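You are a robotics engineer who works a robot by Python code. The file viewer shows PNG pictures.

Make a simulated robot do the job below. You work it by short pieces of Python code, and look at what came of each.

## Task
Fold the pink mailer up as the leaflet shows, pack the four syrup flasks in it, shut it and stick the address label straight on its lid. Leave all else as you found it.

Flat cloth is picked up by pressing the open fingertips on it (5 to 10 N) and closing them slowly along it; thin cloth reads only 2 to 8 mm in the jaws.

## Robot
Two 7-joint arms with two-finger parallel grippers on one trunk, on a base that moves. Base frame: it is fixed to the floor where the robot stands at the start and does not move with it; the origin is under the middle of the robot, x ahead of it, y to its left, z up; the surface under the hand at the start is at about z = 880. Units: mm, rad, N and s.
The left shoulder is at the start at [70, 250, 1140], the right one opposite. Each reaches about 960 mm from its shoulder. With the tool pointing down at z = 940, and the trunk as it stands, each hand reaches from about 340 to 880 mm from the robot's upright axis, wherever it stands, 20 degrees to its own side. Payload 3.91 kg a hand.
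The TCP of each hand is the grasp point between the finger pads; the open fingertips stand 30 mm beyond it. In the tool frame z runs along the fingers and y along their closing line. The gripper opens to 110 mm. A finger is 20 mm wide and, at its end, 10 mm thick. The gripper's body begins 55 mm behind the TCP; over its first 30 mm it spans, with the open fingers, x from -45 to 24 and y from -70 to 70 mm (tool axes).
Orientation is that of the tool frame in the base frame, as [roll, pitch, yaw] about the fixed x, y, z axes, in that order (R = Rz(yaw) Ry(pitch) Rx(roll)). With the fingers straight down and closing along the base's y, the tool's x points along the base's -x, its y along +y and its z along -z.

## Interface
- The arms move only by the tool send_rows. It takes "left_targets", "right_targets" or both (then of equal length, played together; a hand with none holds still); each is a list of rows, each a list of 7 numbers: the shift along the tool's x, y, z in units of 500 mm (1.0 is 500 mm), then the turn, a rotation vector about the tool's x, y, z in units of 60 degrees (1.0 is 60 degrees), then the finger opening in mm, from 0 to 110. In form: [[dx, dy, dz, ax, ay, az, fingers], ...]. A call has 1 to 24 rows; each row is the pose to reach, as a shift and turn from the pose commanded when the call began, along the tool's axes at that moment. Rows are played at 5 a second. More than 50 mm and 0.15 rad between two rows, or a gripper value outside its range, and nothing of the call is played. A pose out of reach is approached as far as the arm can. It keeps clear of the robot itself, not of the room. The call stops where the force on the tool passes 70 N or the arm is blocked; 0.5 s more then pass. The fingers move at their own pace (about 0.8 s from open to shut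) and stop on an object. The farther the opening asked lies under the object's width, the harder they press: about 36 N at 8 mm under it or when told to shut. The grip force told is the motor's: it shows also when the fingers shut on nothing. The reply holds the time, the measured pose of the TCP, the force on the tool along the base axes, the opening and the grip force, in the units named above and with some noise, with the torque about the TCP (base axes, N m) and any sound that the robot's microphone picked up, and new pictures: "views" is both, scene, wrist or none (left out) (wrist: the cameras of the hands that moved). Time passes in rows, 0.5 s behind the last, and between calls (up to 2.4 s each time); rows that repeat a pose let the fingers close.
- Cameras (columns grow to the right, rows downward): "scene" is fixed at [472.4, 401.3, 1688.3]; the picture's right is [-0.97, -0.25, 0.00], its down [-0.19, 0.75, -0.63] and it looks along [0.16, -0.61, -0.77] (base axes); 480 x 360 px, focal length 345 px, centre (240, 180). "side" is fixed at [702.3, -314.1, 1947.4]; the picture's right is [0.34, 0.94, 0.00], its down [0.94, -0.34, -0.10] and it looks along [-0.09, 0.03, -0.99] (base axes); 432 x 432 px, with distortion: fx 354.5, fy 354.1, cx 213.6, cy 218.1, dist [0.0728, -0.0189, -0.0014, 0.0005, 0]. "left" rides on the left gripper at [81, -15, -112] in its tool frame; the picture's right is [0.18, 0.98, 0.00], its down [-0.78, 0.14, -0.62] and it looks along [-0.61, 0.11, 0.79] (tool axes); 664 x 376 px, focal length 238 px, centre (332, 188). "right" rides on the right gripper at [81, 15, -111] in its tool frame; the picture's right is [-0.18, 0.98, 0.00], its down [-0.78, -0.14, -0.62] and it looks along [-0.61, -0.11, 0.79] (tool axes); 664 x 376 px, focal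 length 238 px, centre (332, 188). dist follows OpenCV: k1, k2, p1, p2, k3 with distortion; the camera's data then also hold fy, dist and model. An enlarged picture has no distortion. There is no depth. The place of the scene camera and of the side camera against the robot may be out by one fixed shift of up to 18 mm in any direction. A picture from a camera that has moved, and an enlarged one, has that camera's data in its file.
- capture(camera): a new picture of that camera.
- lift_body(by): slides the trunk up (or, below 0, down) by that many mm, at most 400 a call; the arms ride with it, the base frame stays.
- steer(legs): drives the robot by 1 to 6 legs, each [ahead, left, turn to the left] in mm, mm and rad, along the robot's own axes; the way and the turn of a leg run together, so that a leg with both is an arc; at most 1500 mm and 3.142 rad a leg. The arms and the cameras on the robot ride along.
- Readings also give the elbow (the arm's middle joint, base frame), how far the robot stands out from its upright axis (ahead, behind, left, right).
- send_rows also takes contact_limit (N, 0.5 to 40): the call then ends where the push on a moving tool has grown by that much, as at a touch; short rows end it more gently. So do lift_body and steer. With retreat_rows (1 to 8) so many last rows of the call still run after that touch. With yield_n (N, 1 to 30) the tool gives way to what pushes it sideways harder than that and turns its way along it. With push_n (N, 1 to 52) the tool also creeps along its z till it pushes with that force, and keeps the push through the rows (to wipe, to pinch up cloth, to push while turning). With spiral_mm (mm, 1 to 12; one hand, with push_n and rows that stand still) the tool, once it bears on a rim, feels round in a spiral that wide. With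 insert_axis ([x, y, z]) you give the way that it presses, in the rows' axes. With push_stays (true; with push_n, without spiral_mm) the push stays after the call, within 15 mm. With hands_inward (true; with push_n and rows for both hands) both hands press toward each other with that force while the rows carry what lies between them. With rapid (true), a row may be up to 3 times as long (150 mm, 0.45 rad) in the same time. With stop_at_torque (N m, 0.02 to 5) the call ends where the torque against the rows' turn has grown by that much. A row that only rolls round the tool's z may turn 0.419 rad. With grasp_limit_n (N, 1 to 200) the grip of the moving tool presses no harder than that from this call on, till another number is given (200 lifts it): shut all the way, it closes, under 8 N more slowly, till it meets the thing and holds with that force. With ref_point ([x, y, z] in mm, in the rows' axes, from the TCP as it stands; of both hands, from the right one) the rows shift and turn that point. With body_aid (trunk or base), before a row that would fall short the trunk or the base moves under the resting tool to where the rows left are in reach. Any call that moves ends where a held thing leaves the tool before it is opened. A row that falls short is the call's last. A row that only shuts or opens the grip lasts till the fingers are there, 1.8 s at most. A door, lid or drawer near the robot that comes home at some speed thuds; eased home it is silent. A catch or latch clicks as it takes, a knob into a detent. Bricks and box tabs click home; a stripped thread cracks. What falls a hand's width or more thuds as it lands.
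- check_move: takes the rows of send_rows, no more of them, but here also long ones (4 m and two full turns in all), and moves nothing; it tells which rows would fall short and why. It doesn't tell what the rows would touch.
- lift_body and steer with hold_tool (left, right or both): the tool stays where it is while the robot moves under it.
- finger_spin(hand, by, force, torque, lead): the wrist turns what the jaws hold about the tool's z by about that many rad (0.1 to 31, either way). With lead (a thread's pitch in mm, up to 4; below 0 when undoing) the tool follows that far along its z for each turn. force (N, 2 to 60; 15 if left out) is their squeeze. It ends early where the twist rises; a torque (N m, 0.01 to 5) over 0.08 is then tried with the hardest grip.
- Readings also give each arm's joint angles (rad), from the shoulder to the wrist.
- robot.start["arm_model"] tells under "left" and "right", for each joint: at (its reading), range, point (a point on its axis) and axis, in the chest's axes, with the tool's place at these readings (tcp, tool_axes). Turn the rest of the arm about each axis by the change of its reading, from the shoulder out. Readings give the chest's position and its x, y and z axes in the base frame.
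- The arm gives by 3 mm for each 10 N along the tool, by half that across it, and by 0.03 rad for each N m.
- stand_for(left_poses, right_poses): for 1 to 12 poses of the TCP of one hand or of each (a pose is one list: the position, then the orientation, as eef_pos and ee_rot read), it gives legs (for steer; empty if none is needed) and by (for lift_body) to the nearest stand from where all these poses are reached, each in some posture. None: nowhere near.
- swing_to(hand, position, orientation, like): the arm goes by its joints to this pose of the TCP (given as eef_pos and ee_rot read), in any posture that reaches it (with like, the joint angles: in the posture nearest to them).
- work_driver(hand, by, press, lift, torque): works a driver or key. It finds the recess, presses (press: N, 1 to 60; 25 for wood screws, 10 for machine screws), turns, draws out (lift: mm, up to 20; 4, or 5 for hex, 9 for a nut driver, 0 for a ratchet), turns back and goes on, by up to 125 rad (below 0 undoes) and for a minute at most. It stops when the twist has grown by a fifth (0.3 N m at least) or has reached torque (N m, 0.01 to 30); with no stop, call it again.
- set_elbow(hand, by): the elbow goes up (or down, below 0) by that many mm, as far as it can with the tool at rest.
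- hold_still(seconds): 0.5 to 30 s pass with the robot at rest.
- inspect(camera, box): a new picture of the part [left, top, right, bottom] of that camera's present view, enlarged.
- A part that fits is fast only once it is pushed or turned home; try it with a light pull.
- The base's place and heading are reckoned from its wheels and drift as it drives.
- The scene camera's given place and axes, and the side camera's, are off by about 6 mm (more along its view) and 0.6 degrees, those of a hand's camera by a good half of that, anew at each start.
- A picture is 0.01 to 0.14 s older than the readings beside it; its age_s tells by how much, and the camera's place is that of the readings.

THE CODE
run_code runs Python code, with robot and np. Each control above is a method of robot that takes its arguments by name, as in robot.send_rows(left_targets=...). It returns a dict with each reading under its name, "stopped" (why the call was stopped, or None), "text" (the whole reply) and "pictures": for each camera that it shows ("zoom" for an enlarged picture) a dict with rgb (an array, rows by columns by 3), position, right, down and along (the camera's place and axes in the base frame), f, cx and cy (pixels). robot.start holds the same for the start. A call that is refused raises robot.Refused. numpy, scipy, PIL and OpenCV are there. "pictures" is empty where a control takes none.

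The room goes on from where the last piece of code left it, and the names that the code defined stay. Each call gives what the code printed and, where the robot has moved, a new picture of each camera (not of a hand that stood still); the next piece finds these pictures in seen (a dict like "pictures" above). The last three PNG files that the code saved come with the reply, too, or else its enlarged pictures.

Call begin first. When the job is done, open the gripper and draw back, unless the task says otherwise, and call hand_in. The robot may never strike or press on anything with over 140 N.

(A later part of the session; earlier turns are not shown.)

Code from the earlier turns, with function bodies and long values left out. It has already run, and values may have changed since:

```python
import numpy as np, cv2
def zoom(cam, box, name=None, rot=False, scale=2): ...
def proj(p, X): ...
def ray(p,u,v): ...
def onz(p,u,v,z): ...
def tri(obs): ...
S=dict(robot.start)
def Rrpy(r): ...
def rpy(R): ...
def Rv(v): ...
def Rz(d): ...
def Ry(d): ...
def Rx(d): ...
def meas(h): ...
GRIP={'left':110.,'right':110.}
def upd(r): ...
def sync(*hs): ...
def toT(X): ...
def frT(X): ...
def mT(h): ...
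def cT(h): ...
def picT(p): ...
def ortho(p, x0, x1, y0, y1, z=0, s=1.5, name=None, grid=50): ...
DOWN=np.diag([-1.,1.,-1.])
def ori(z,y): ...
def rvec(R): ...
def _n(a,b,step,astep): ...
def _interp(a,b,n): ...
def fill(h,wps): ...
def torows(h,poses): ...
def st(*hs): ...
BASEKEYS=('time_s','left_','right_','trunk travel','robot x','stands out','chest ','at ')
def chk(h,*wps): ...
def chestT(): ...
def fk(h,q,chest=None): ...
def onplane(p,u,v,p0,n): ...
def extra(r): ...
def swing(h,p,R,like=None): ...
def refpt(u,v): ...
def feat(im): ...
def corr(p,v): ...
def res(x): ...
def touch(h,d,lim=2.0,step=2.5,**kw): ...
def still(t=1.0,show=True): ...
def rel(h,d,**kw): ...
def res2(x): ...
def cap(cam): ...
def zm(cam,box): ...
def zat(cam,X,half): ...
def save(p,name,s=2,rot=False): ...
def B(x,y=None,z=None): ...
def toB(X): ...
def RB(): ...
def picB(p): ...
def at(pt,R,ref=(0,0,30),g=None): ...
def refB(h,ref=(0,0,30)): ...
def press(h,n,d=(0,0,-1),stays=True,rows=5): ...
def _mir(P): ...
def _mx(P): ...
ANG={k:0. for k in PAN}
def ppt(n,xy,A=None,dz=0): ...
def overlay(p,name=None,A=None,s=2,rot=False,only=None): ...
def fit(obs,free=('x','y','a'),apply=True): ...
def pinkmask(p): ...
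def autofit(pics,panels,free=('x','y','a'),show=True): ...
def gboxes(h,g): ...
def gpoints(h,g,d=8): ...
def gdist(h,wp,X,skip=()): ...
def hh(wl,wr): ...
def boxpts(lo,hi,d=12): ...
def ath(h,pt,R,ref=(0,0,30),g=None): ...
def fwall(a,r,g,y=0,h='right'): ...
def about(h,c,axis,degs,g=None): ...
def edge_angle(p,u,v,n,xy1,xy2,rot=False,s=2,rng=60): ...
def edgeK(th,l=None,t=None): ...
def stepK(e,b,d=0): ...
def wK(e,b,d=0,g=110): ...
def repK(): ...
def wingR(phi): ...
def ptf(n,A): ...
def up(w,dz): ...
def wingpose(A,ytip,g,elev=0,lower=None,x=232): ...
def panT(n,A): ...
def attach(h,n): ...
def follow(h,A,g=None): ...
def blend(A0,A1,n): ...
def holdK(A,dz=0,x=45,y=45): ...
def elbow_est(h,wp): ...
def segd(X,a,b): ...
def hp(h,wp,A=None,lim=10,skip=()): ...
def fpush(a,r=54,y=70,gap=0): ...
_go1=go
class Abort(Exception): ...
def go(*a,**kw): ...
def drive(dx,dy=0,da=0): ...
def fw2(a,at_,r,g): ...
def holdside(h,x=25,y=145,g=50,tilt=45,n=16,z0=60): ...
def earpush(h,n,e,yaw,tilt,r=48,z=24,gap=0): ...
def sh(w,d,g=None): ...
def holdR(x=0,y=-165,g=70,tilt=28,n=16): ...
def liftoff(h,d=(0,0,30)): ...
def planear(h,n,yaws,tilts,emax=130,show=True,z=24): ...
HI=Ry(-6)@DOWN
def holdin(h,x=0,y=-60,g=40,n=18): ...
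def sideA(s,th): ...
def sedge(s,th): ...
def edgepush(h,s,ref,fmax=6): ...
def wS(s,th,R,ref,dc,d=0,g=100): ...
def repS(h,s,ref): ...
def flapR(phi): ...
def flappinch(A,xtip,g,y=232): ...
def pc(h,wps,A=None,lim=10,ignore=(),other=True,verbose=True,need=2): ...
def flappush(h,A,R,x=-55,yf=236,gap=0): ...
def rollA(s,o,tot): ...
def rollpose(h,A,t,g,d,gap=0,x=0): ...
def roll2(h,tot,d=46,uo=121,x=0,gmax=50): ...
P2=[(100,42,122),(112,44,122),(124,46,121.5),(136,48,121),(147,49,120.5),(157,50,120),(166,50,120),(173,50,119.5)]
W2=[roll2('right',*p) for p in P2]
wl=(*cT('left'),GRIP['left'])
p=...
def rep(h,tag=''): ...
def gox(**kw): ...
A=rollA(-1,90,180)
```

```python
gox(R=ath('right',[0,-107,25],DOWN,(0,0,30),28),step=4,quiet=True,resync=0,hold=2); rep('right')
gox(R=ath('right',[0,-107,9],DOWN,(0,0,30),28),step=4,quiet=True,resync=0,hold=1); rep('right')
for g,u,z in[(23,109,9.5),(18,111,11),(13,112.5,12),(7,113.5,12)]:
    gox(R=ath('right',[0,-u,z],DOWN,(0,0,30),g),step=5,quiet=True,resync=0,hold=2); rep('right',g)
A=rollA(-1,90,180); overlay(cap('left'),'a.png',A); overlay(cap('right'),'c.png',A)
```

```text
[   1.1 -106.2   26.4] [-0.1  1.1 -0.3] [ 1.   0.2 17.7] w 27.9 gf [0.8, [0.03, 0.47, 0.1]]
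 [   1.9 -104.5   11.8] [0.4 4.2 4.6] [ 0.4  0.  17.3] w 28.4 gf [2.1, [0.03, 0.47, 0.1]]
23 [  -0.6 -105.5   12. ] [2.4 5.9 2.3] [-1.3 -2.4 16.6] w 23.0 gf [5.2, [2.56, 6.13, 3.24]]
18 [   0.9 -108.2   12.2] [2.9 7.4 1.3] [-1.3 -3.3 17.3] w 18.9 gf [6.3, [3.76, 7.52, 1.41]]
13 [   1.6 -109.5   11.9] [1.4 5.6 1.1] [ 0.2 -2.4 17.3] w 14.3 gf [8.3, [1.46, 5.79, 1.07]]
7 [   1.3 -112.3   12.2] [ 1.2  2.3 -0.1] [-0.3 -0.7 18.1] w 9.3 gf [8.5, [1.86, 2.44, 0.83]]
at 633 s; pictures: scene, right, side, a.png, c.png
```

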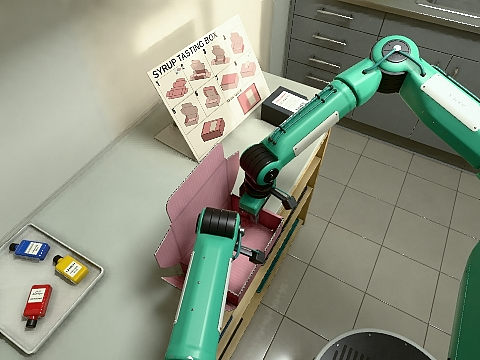

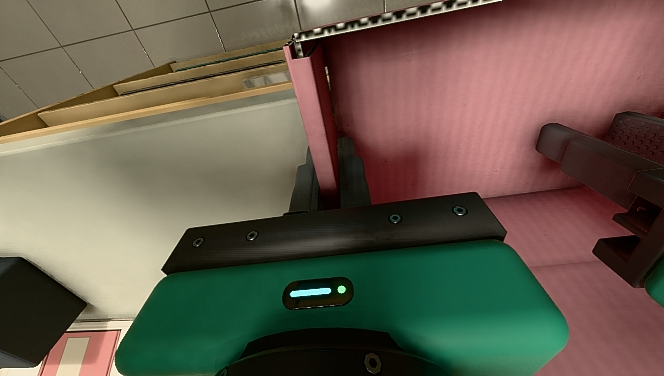

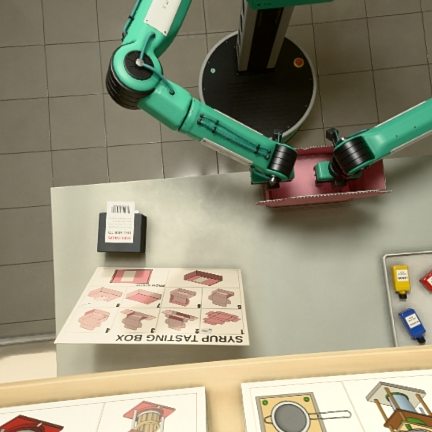

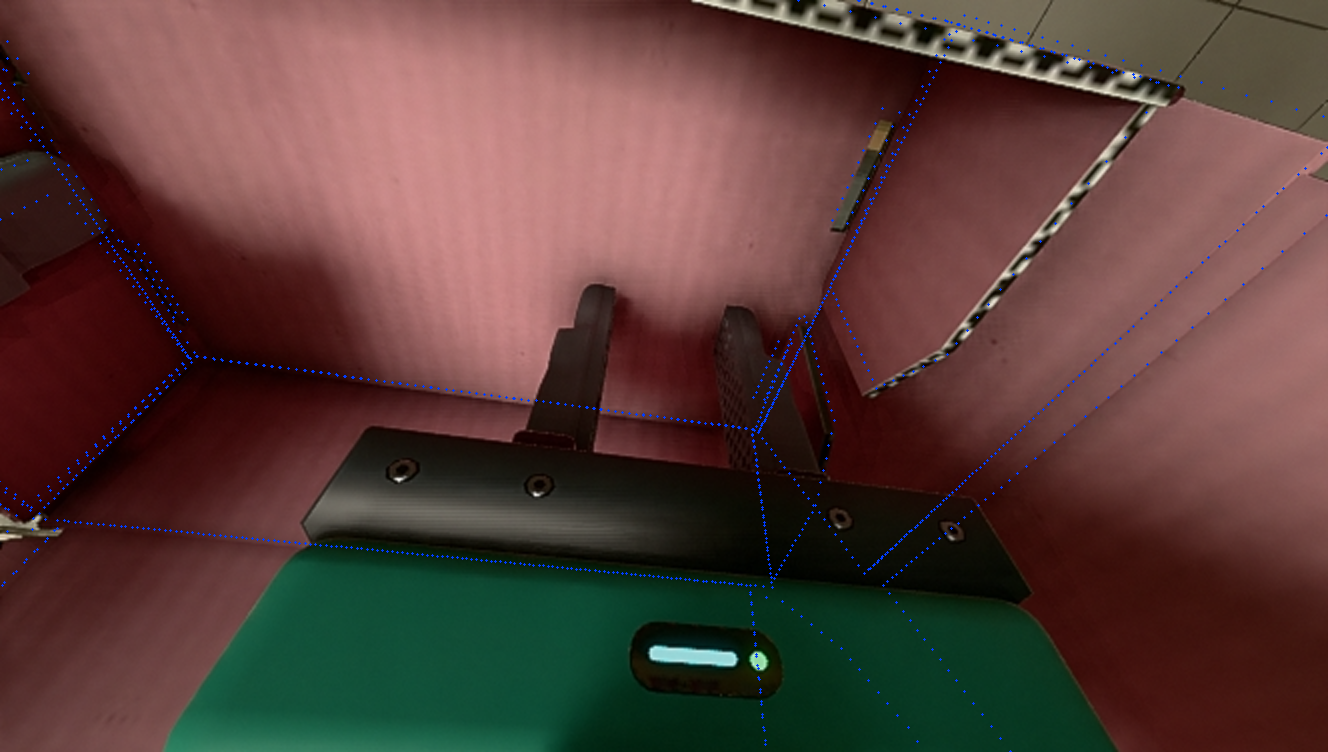

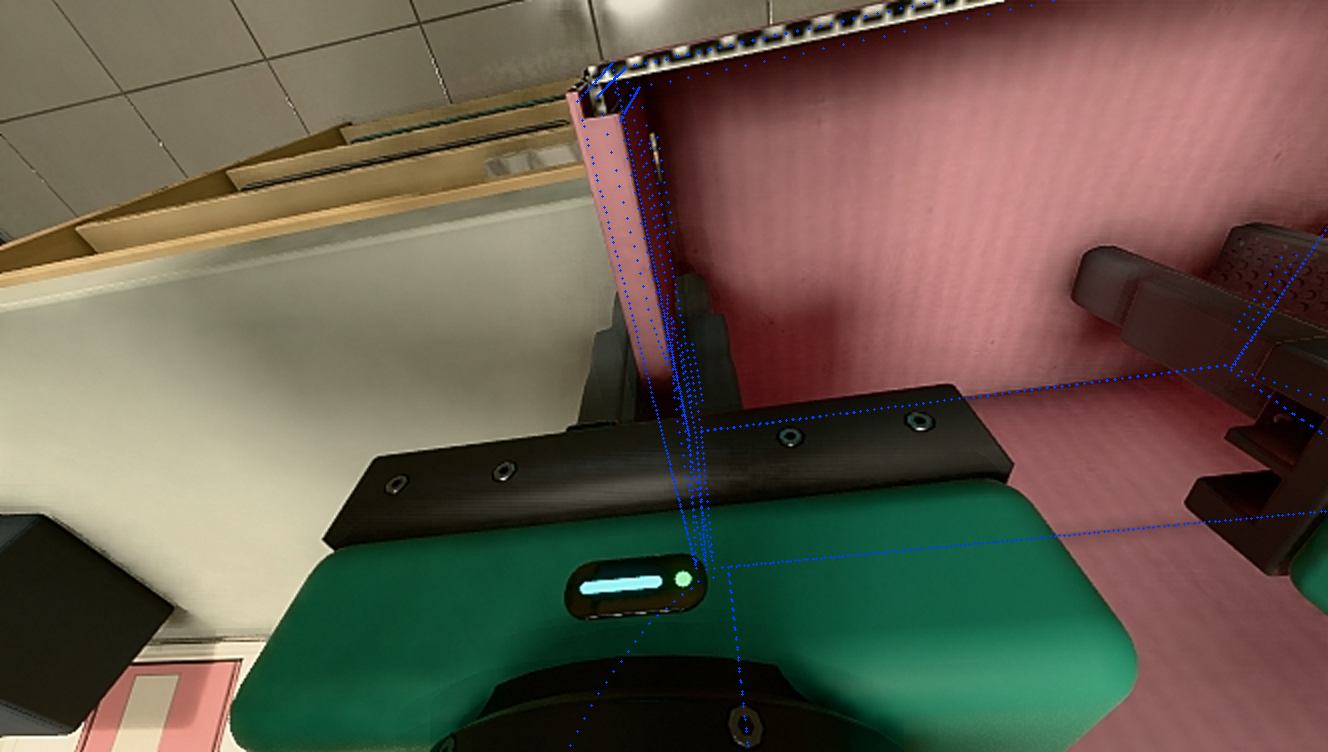

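```python
print(BASEKEYS); print(S['text'])
r=gox(R=ath('right',[0,-113.3,12],DOWN,(0,0,30),0),step=5,quiet=True,resync=0,hold=2); rep('right')
r=gox(R=ath('right',[0,-113.3,8],DOWN,(0,0,30),0),step=2,quiet=True,resync=0,hold=2); rep('right')
print(r['text'])
save(zat('right',B([-40,-108,3]),25),'a.png',1)
```

```text
('time_s', 'left_', 'right_', 'trunk travel', 'robot x', 'stands out', 'chest ', 'at ')
time_s: 632.8
left_eef_pos: [609.3, 61.1, 914.0]
left_ee_rot: [-3.139, 0.099, 2.874]
left_ft_force: [-0.3, -0.7, 18.1]
left_mean force: [-1.29, -0.82, 17.85]
left_still pressing with: 18
left_moment: [0.03, 0.11, -0.01]
left_grip_width: 36.5
left_finger_force: 0.0
left_joint angles: [1.443, 0.445, -1.566, 1.632, -1.784, 1.487, -1.953]
left_elbow: [528.1, 435.2, 1123.5]
right_eef_pos: [547.5, -105.3, 922.2]
right_ee_rot: [-3.141, 0.0, 2.873]
right_ft_force: [1.2, 2.3, -0.1]
right_mean force: [1.86, 2.44, 0.83]
right_moment: [0.04, -0.08, 0.05]
right_grip_width: 9.3
right_finger_force: 8.5
right_joint angles: [1.808, 0.463, -2.044, 1.674, 1.758, -1.194, 1.133]
right_elbow: [304.2, -353.2, 1247.8]
right joints allow a turn about the tool's z of: [2.094, -4.014]
trunk travel left (down, up): [-603.0, 337.0]
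robot x, y, heading: [-0.6, 153.6, -0.262]
stands out: [654.0, 290.0, 472.0, 494.0]
chest position: [2.1, 153.6, 1170.4]
chest axes: [[0.9662, -0.2578, -0.0029], [0.2578, 0.9662, 0.0001], [0.0028, -0.0008, 1.0]]
 [   1.2 -112.3   12.2] [3.2 3.8 0.9] [-1.5 -1.6 17.9] w 8.8 gf [36.1, [2.06, 3.58, 1.05]]
 [   1.1 -112.3   12.1] [-0.4  1.  10.4] [ 1.1 -1.  17.2] w 8.8 gf [36.1, [1.19, 1.14, 8.54]]
time_s: 634.7
left_eef_pos: [609.2, 61.1, 914.1]
left_ee_rot: [-3.139, 0.101, 2.873]
left_ft_force: [1.1, -1.0, 17.2]
left_mean force: [0.53, -1.62, 17.53]
left_still pressing with: 18
left_moment: [0.05, 0.07, 0.01]
left_grip_width: 36.5
left_finger_force: 0.1
left_joint angles: [1.443, 0.445, -1.566, 1.63, -1.784, 1.487, -1.955]
left_elbow: [525.2, 432.4, 1124.4]
right_eef_pos: [547.4, -105.2, 922.1]
right_ee_rot: [-3.139, 0.0, 2.871]
right_ft_force: [-0.4, 1.0, 10.4]
right_mean force: [1.19, 1.14, 8.54]
right_moment: [-0.12, -0.51, -0.03]
right_grip_width: 8.8
right_finger_force: 36.1
right_joint angles: [1.806, 0.461, -2.042, 1.672, 1.756, -1.194, 1.134]
right_elbow: [304.2, -353.2, 1247.8]
right joints allow a turn about the tool's z of: [2.094, -4.014]
trunk travel left (down, up): [-603.0, 337.0]
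robot x, y, heading: [-0.6, 153.6, -0.262]
stands out: [654.0, 290.0, 471.0, 494.0]
chest position: [1.6, 153.7, 1170.5]
chest axes: [[0.9662, -0.2578, -0.0024], [0.2578, 0.9662, 0.0001], [0.0023, -0.0007, 1.0]]
at 635 s; pictures: scene, side, a.png
```

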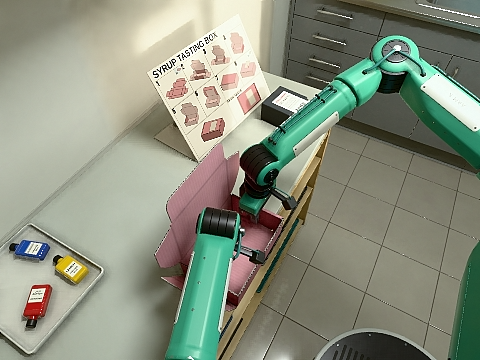

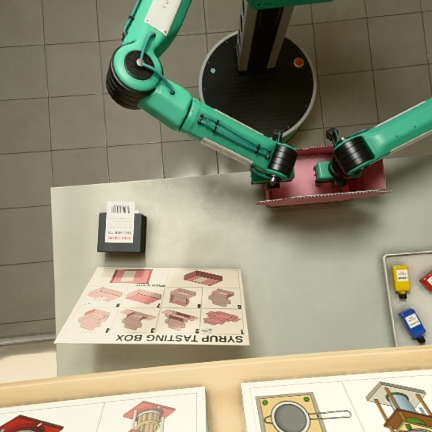

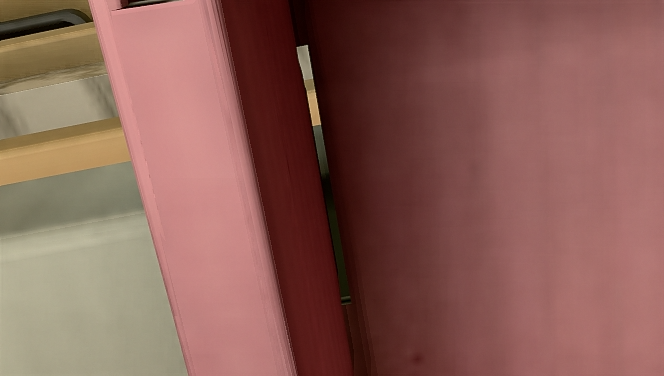

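```python
r=gox(R=ath('right',[0,-113.0,12],DOWN,(0,0,30),0),step=2,quiet=True,resync=0,hold=1); rep('right')
r=gox(R=ath('right',[0,-113.5,12],DOWN,(0,0,30),11),step=2,quiet=True,resync=0,hold=4); rep('right')
save(zat('right',B([-40,-108,3]),25),'a.png',1)
r=gox(R=ath('right',[0,-113.0,12],DOWN,(0,0,30),16),step=2,quiet=True,resync=0,hold=4); rep('right')
save(zat('right',B([-40,-108,3]),25),'b.png',1)
save(zat('left',B([0,-108,3]),60),'c.png',1)
```

```text
[   1.  -112.3   12.1] [-1.7  1.3  1. ] [-0.9 -1.2 16.4] w 8.9 gf [35.9, [1.19, 1.14, 8.54]]
   > heard: click, click, click, click
 [   1.1 -113.1   12.9] [-0.1  1.1  0.8] [ 0.1 -0.8 16.9] w 11.5 gf [0.1, [0.44, 1.27, -0.6]]
 [   1.2 -112.8   13.2] [ 0.1 -0.4  0.3] [-0.2  0.  17.5] w 16.2 gf [0.1, [0.27, -0.1, -0.02]]
at 638 s; pictures: scene, right, side, a.png, b.png, c.png
```

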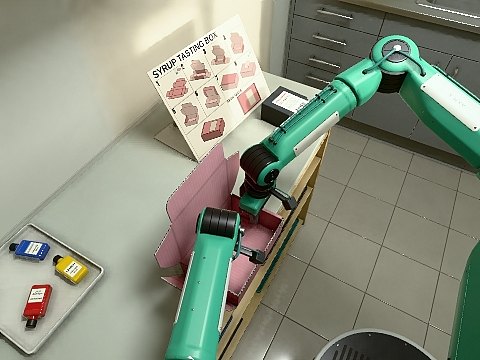

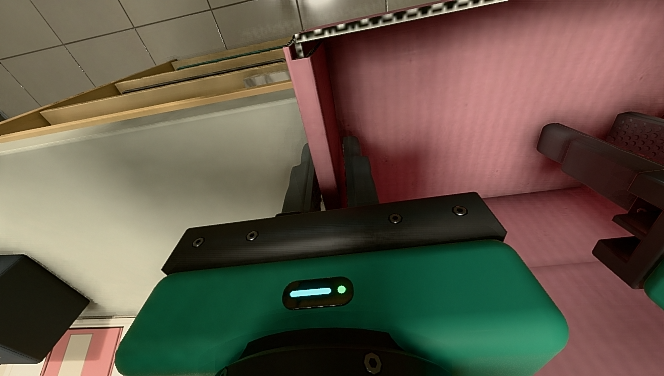

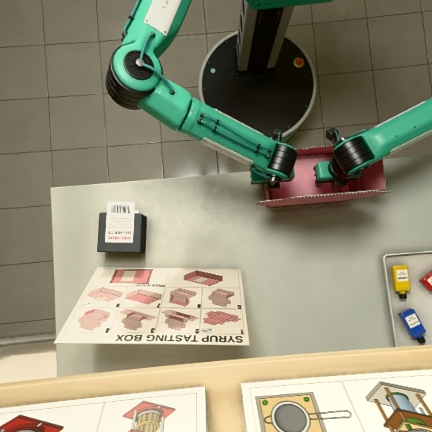

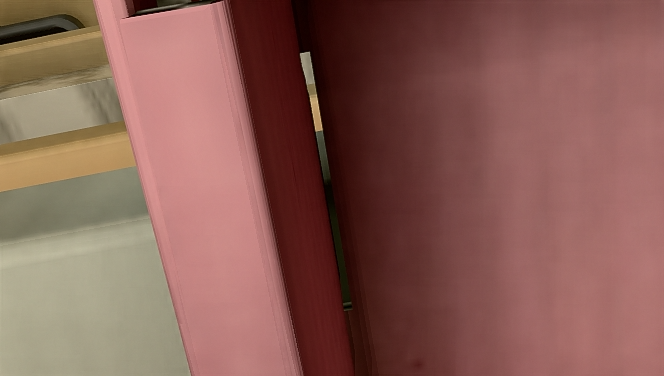

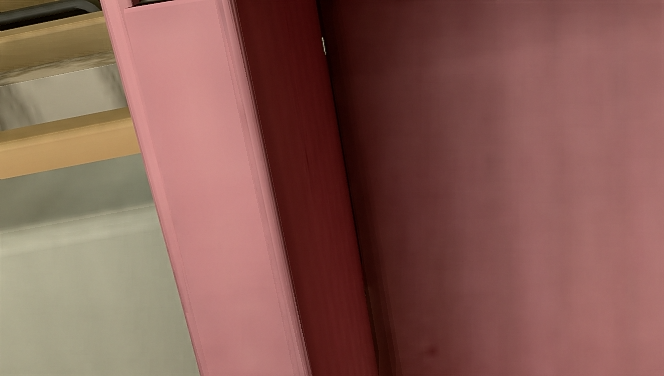

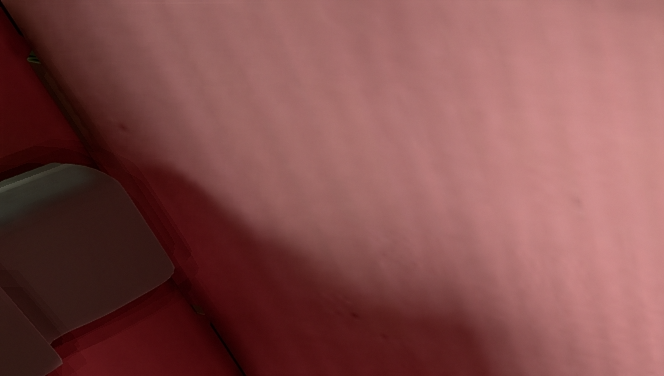

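```python
gox(R=ath('right',[0,-113.0,13],DOWN,(0,0,30),36),step=5,quiet=True,hold=2); rep('right')
gox(R=ath('right',[0,-113.0,110],DOWN,(0,0,30),36),step=15,quiet=True); rep('right')
ANG.update(oR=90.,sR=90.,iR=90.)
pr=cap('right'); overlay(pr,'a.png')
save(zat('left',B([0,-108,20]),70),'b.png',1)
liftoff('left',(0,0,30)); rep('left')
w=[ath('left',[0,66,165],HI,(10,0,30),50)]
pc('left',w,ignore=('base',)); go(L=w)
ps=cap('scene'); overlay(ps,'c.png')
```

```text
[   1.8 -112.8   13. ] [-0.6 -0.5 -0.1] [-0.2 -0.8 17.9] w 36.2 gf [0.1, [0.02, 0.17, 0.25]]
 [   2.  -111.9  109.5] [0.8 0.6 0.3] [-0.7 -0.3 18.2] w 36.2 gf [0.1, [0.02, 0.17, 0.25]]
   ! short left 10.3 0.005
 [21.3 65.9 24. ] [-0.5 -0.3  0.3] [-0.2 -0.2 -0.8] w 36.5 gf []
path left {'eKL': (5.1, 'F+', 0)}
L p=[450.4  69.1 199.1] z=[0.11, -0.0, -0.99] y=[0.01, 1.0, -0.0] F=[-1.2  0.1 -0.5] M=[0.02, 0.01, -0.02] w=50.5 gf=0.0 elb=[285.9 404.8 324.4]
at 643 s; pictures: scene, right, left, side, a.png, b.png, c.png
```

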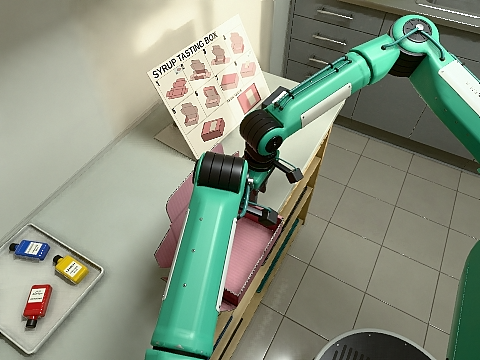

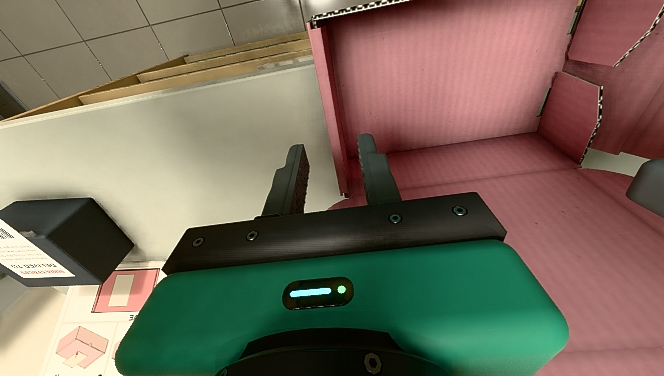

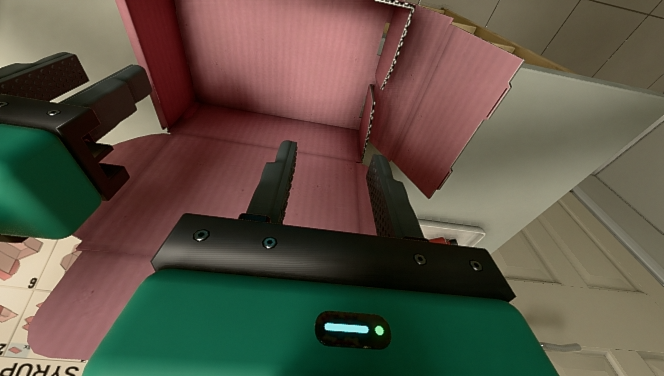

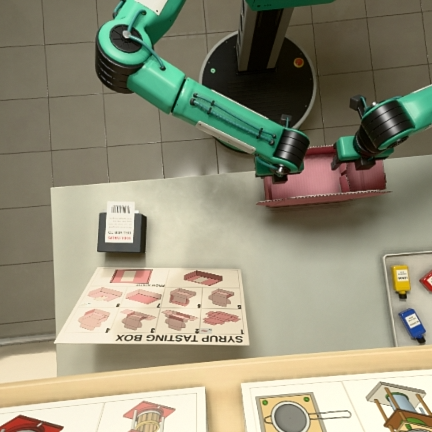

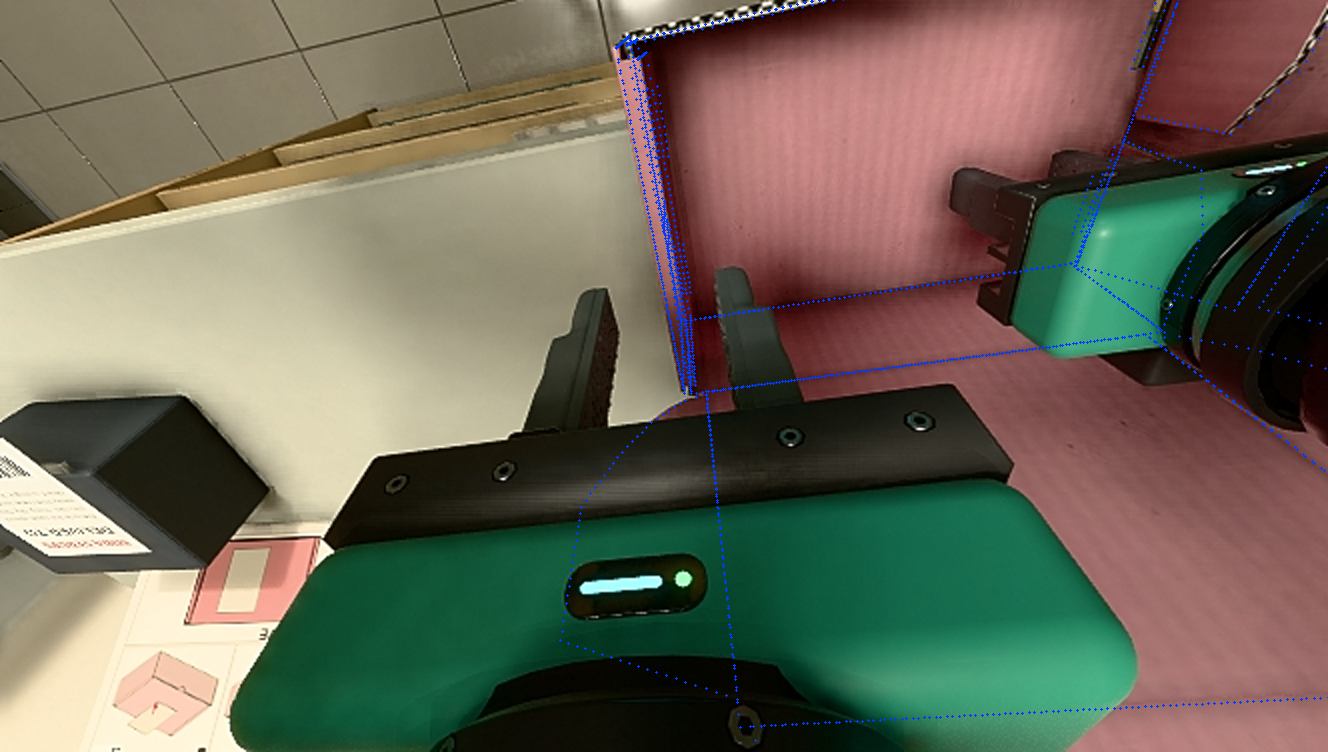

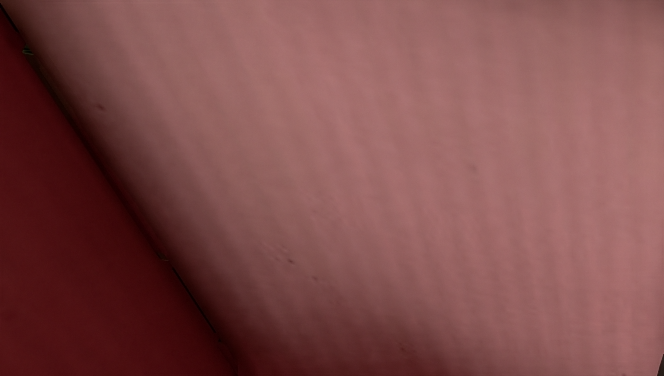

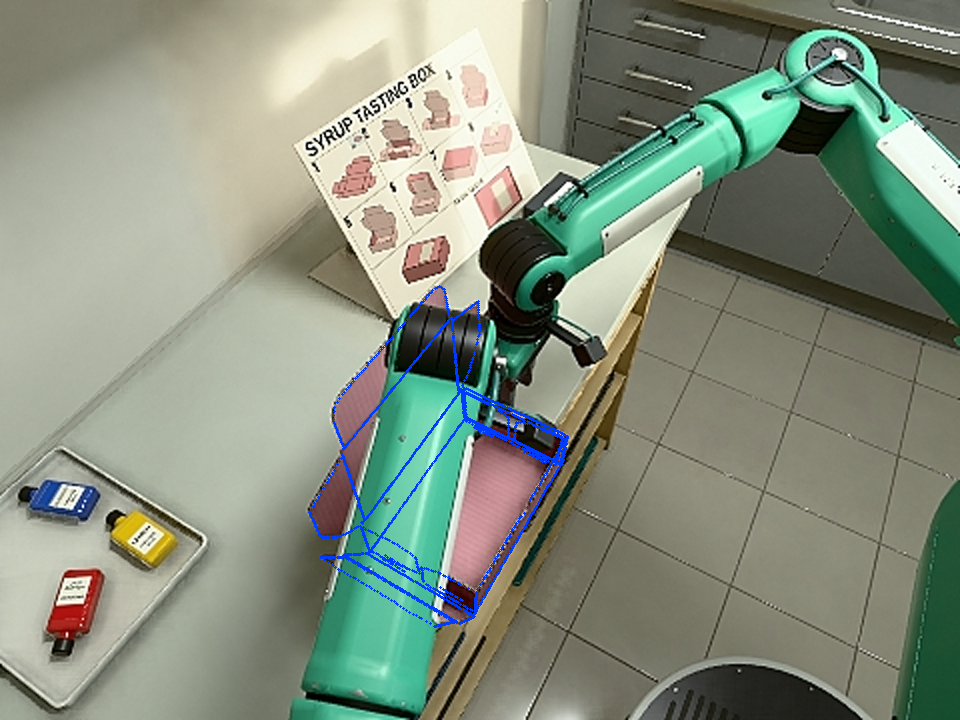

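```python
PHL=[(61,2,38,50,12),(61,2,38,50,0),(66,6,37,50,0),(72,10,36,50,0),(82,18,34,50,0),(90,26,30,50,0),(90,45,20,50,0),(90,60,12,50,0),(90,75,5,50,0),(90,88,0,50,0)]
WL=[rollpose('left',rollA(1,o,tot),t,50,d,gap) for o,tot,t,d,gap in PHL]
pre=[sh(WL[0],[0,10,90]),sh(WL[0],[0,25,20]),WL[0]]
pc('left',pre); chk('left',*pre,*WL[1:])
go(L=pre,quiet=True); print(S['left_joint angles'])
holdin('right',x=12,y=-66,g=36)
overlay(cap('left'),'a.png')
```

```text
path left {}
every row is in reach
[1.218, 0.977, -1.166, 1.712, -1.227, 1.285, -2.508]
path right {}
   > stopped in row 6 (right hand): the force on the tool changed by as much as was asked; the commanded pose now lies on the row's line, as far along as the tool got
holder at [ 13.6 -63.5   3.1]
R p=[465.6 -61.6  33.5] z=[0.1, -0.0, -1.0] y=[0.01, 1.0, 0.0] F=[-3.5 -0.8 18.2] M=[-0.02, 0.18, -0.06] w=36.5 gf=0.7 elb=[ 291.6 -372.7  363.4]
at 651 s; pictures: scene, right, left, side, a.png
```

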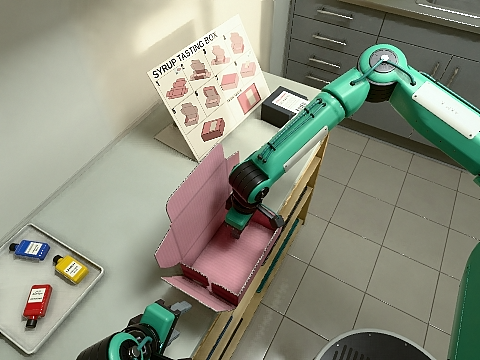

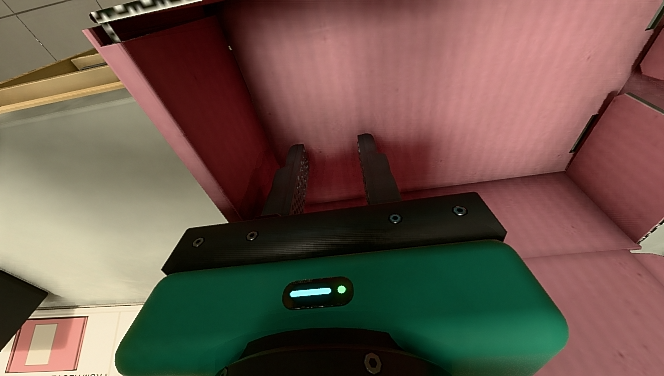

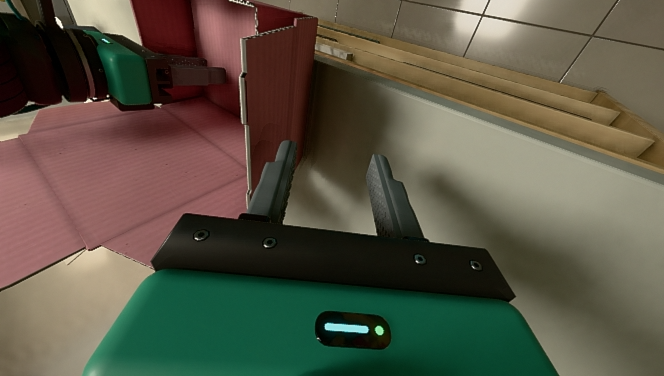

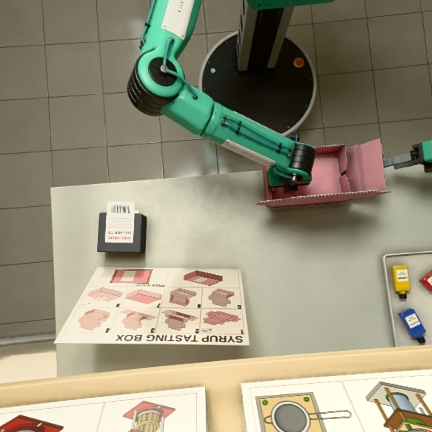

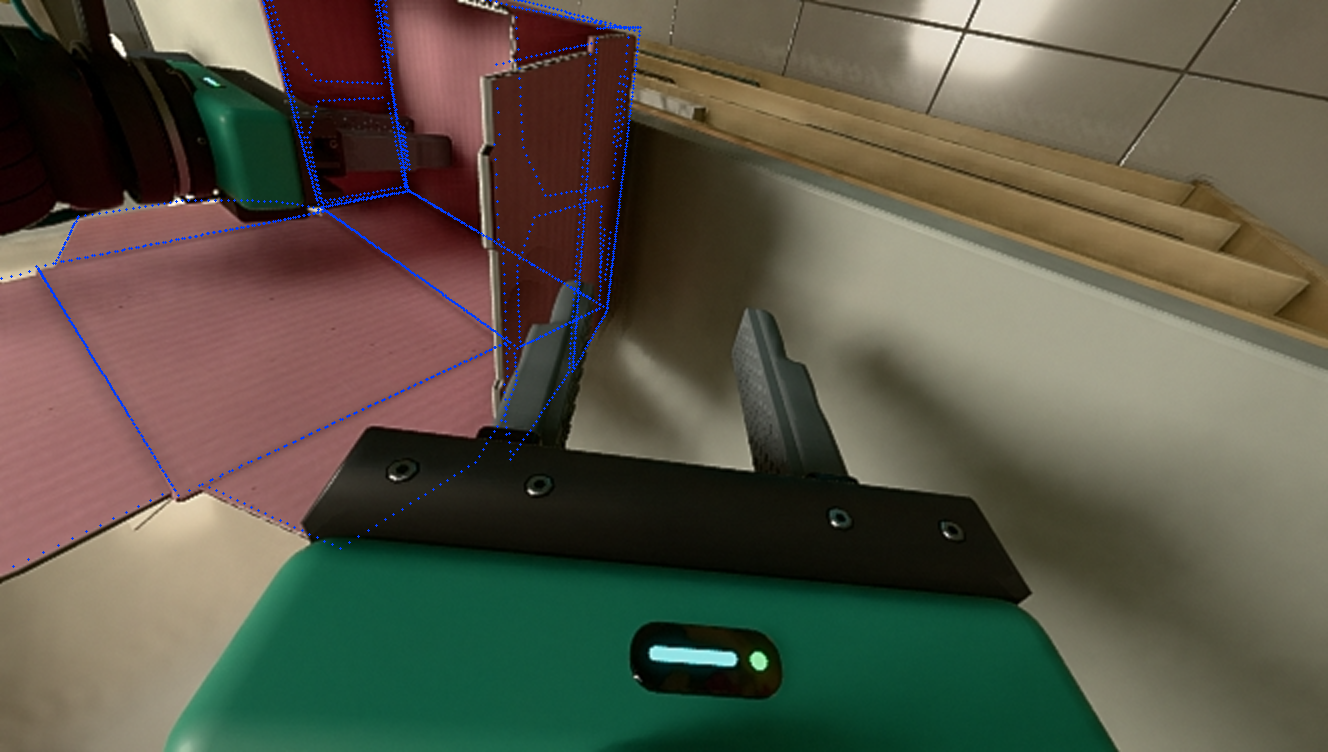

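```python
wr=(*cT('right'),GRIP['right']); print(hh(WL[-1],wr))
for ph,w_ in list(zip(PHL,WL))[1:]:
    go(L=w_,step=8,astep=.08,quiet=True,resync=0); rep('left',ph)
    if np.linalg.norm(S['left_ft_force'])>7: break
A=rollA(1,90,88); overlay(cap('left'),'a.png',A); overlay(cap('right'),'c.png',A)
```

```text
(32.3, 'rail', 'body')
(61, 2, 38, 50, 0) [ -0.7 203.9  91.5] [ 0.1  0.3 -0.5] [-3.5 -0.7 18. ] w 50.5 gf []
(66, 6, 37, 50, 0) [ -0.1 190.   98.3] [0.5 0.2 0.1] [-3.7 -1.2 17.8] w 50.5 gf []
(72, 10, 36, 50, 0) [ -1.3 176.  103.3] [-0.2  0.3 -0.1] [-3.3 -1.3 18.2] w 50.5 gf []
(82, 18, 34, 50, 0) [ -1.7 146.1 107.7] [0.5 0.2 0.3] [-3.1 -0.3 16.9] w 50.5 gf []
(90, 26, 30, 50, 0) [  0.4 124.7 105.7] [ 0.1  1.4 -1.2] [-2.7 -1.  17.4] w 50.2 gf []
(90, 45, 20, 50, 0) [  0.8 112.5 103.5] [2.  1.1 0.2] [-3.6 -0.8 18.3] w 50.2 gf []
(90, 60, 12, 50, 0) [ -1.4 103.3  95.9] [2.  1.2 0.9] [-3.2  0.3 17.4] w 50.2 gf []
(90, 75, 5, 50, 0) [  0.3 100.5  90.7] [0.1 2.  1.1] [-2.6  0.6 18.3] w 50.6 gf []
(90, 88, 0, 50, 0) [ 0.8 96.2 80.4] [-0.4 -0.7  2.9] [-2.4  0.4 18.2] w 50.7 gf []
at 660 s; pictures: scene, left, side, a.png, c.png
```

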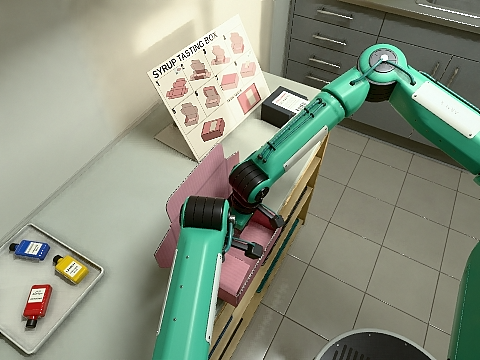

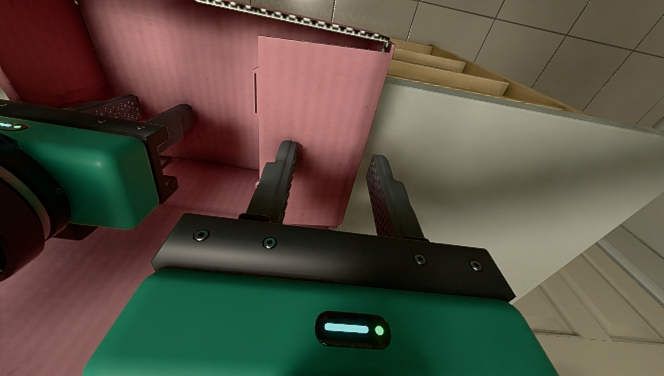

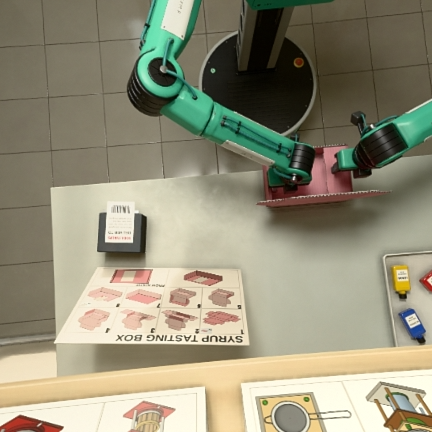

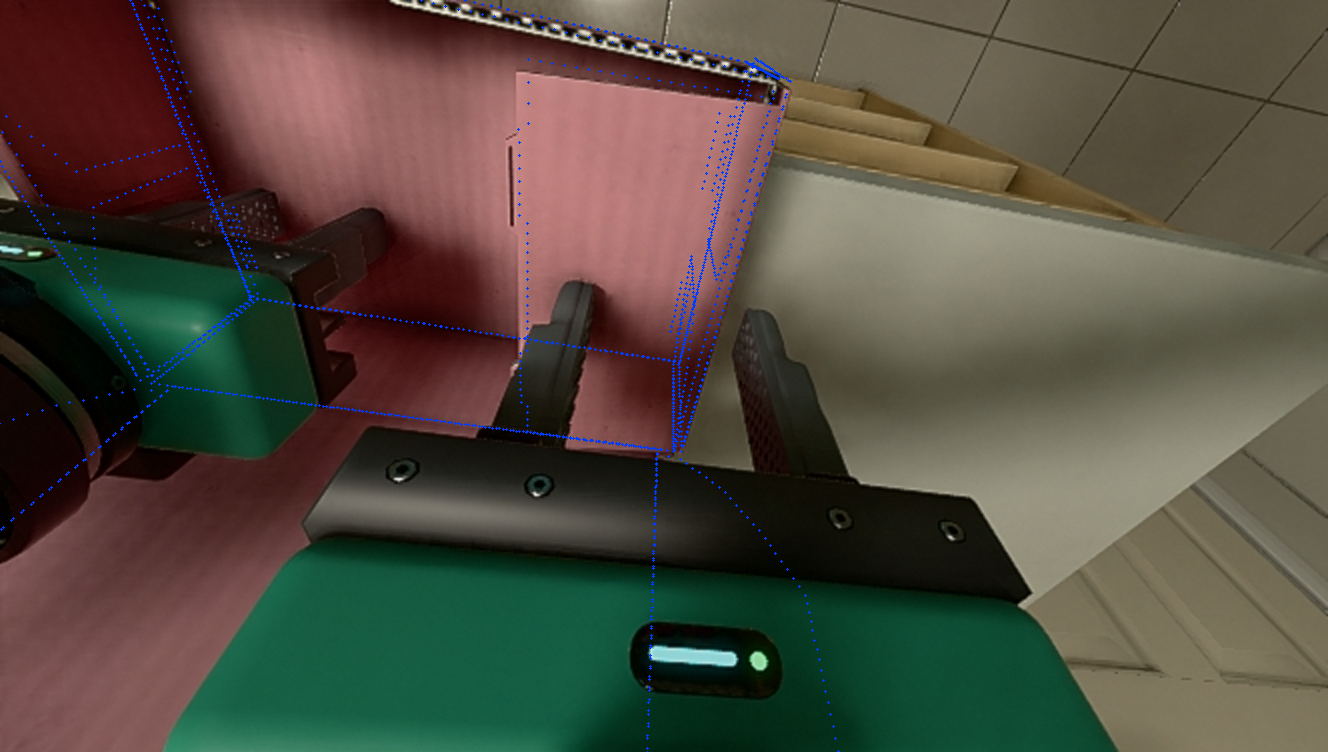

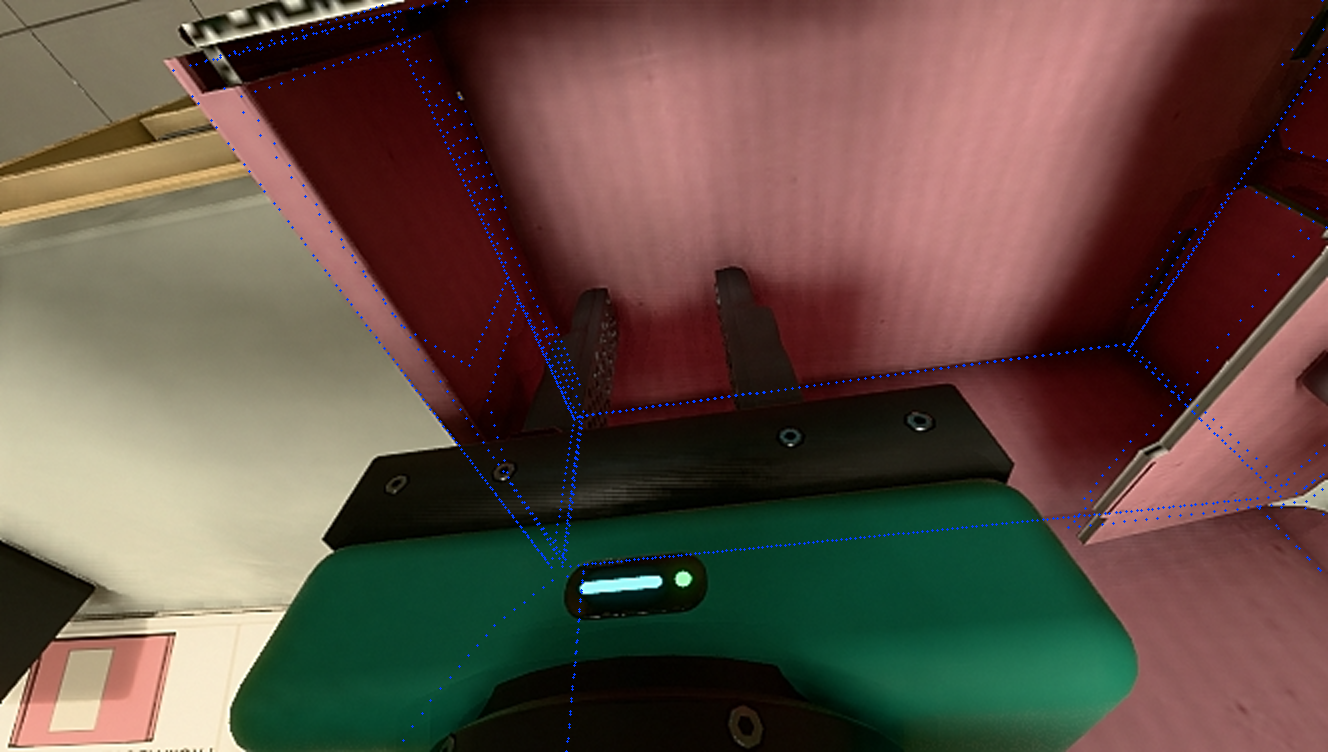

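```python
P2L=[(100,42,122),(112,44,122),(124,46,122),(136,48,121.5),(147,51,121.5),(155,55,121.5)]
W2=[roll2('left',*p) for p in P2L]
for p,w_ in zip(P2L,W2):
    gox(L=w_,step=5,quiet=True,resync=0); rep('left',p)
    if np.linalg.norm(S['left_ft_force'])>9: raise Abort('force')
for g,u,z in[(30,106.5,13),(27,107,8.5),(23,109,9),(18,111,10),(13,112.5,11),(8,113.3,11.5)]:
    gox(L=ath('left',[0,u,z],DOWN,(0,0,30),g),step=4,quiet=True,resync=0,hold=2); rep('left',g)
    if np.linalg.norm(S['left_ft_force'])>13: raise Abort('force')
save(zat('left',B([-40,108,3]),25),'a.png',1)
```

```text
(100, 42, 122) [-0.2 96.1 70.2] [ 0.8 -1.   1.1] [-3.1  1.8 18.2] w 50.5 gf []
(112, 44, 122) [ 1.1 96.6 61.4] [-0.9 -0.5  2. ] [-1.7  1.  18.1] w 50.5 gf []
(124, 46, 122) [ 0.1 96.5 51. ] [ 0.1 -0.3  3.5] [-2.7  1.1 17.3] w 50.2 gf []
(136, 48, 121.5) [ 1.5 97.2 41.5] [ 0.3 -0.7  3.1] [-2.6  0.5 17.4] w 45.2 gf []
(147, 51, 121.5) [-0.  99.8 30.1] [-0.8 -2.   1.5] [-2.   0.6 16.7] w 40.7 gf []
(155, 55, 121.5) [  0.3 103.3  24.9] [ 0.  -1.1  1.7] [-2.   1.2 17.5] w 36.0 gf []
30 [  1.1 106.1  14.9] [-0.2 -2.2  1.8] [-1.8  1.8 17. ] w 30.0 gf []
27 [ -0.  103.2  13.1] [-1.2 -5.   6. ] [-0.7  2.8 17.1] w 28.0 gf []
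23 [  0.2 105.1  13.4] [-1.3 -6.8  5.3] [ 1.3  3.2 17.2] w 26.3 gf []
18 [ -0.2 107.   13.8] [ 0.5 -7.4  5.7] [ 0.4  2.7 17.1] w 20.6 gf []
13 [  0.1 110.2  14.4] [ 1.6 -3.3  4.9] [-0.1  1.3 18.2] w 15.7 gf []
8 [ -0.2 113.7  13.7] [ 1.8 -0.1  4.6] [-3.2 -1.7 17.7] w 9.6 gf []
at 670 s; pictures: scene, left, side, a.png
```

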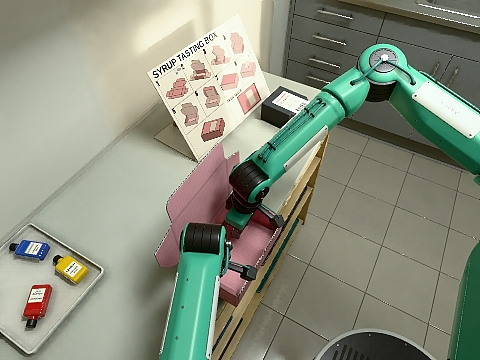

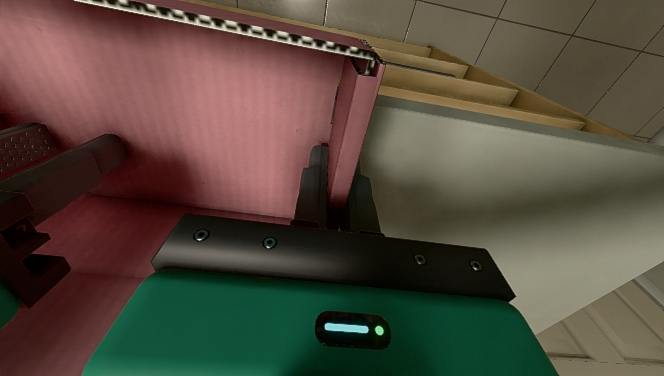

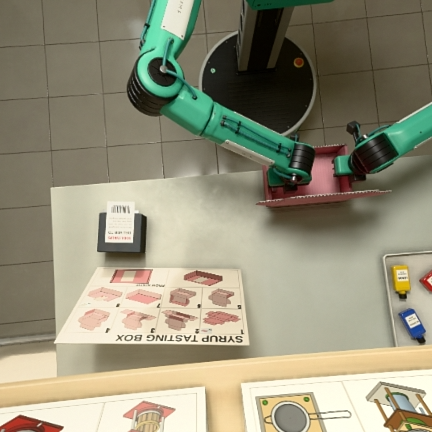

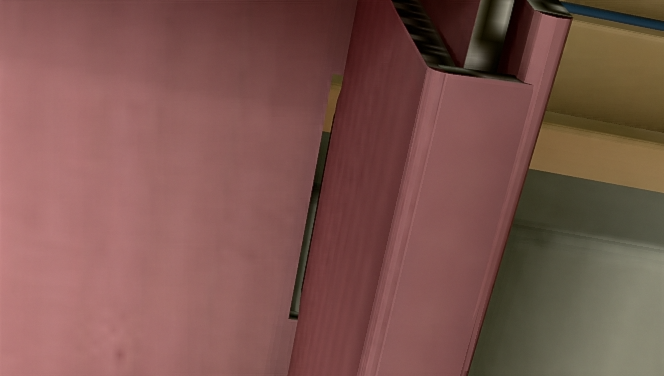

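```python
gox(L=ath('left',[0,113.3,12],DOWN,(0,0,30),0),step=5,quiet=True,resync=0,hold=2); rep('left')
gox(L=ath('left',[0,113.5,12],DOWN,(0,0,30),11),step=2,quiet=True,resync=0,hold=4); rep('left')
gox(L=ath('left',[0,113.3,12],DOWN,(0,0,30),15),step=2,quiet=True,resync=0,hold=4); rep('left')
save(zat('left',B([-40,108,3]),25),'a.png',1)
save(zat('right',B([20,108,10]),60),'b.png',1)
```

```text
[ -0.3 113.7  13.7] [2.1 0.5 2.1] [-2.5 -2.3 18.2] w 9.0 gf []
 [ -0.4 112.7  13.1] [-0.3 -0.9 -0.3] [-2.5 -0.4 18.3] w 11.5 gf []
 [ -0.2 112.2  13.4] [-0.3  0.3 -0.4] [-1.7 -0.3 18.3] w 15.3 gf []
at 674 s; pictures: scene, left, side, a.png, b.png
```

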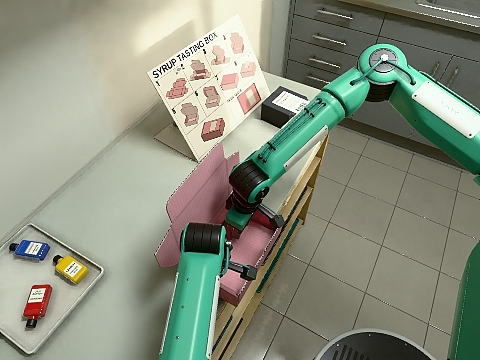

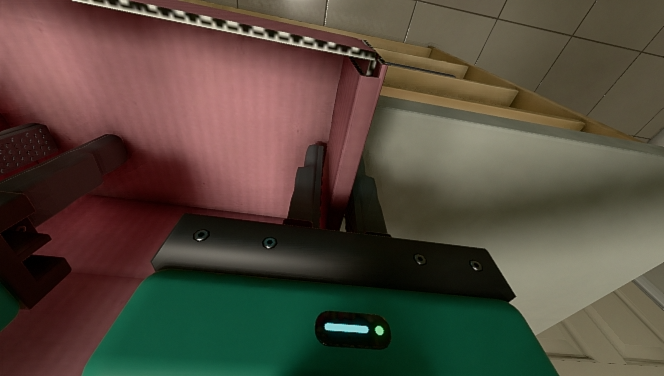

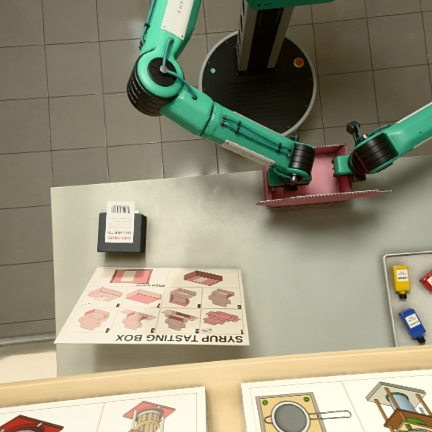

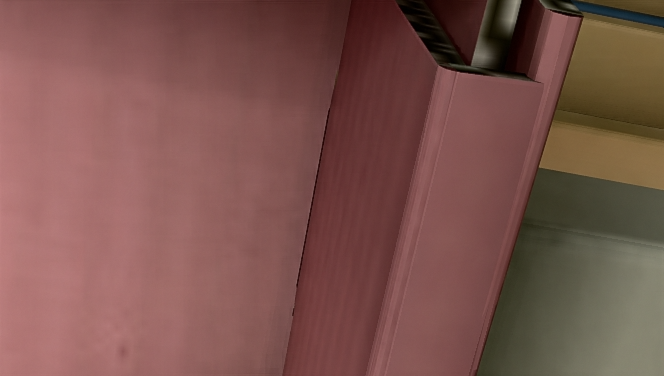

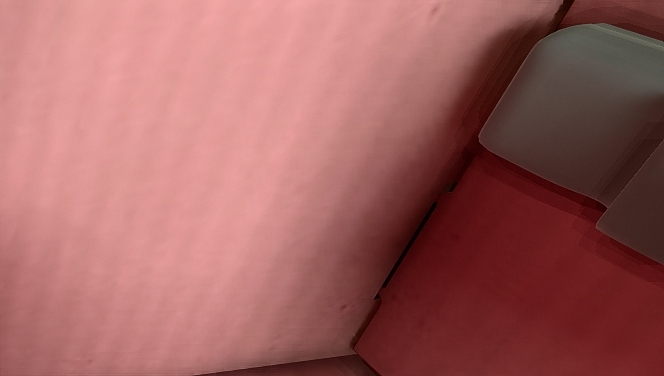

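```python
gox(L=ath('left',[0,118,14],DOWN,(0,0,30),22),step=1.5,quiet=True,resync=0,hold=2); rep('left')
gox(L=ath('left',[0,122.5,14],DOWN,(0,0,30),22),step=1.5,quiet=True,resync=0,hold=2); rep('left')
save(zat('right',B([30,108,5]),30),'a.png',1)
gox(L=ath('left',[0,122.5,7],DOWN,(0,0,30),22),step=1.5,quiet=True,resync=0,hold=2); rep('left')
save(zat('right',B([30,108,5]),30),'b.png',1)
save(zat('left',B([-40,108,3]),25),'c.png',1)
```

```text
[ -1.7 116.8  15.5] [0.5 0.5 0.2] [-2.5 -1.  17.3] w 22.4 gf []
 [ -0.1 120.4  16.1] [ 0.8 -4.6 -1.6] [-1.2  0.7 18.6] w 22.9 gf []
 [  0.5 119.5   9. ] [-0.1 -2.4  2.7] [-1.7 -0.4 18. ] w 22.7 gf []
at 678 s; pictures: scene, left, side, a.png, b.png, c.png
```

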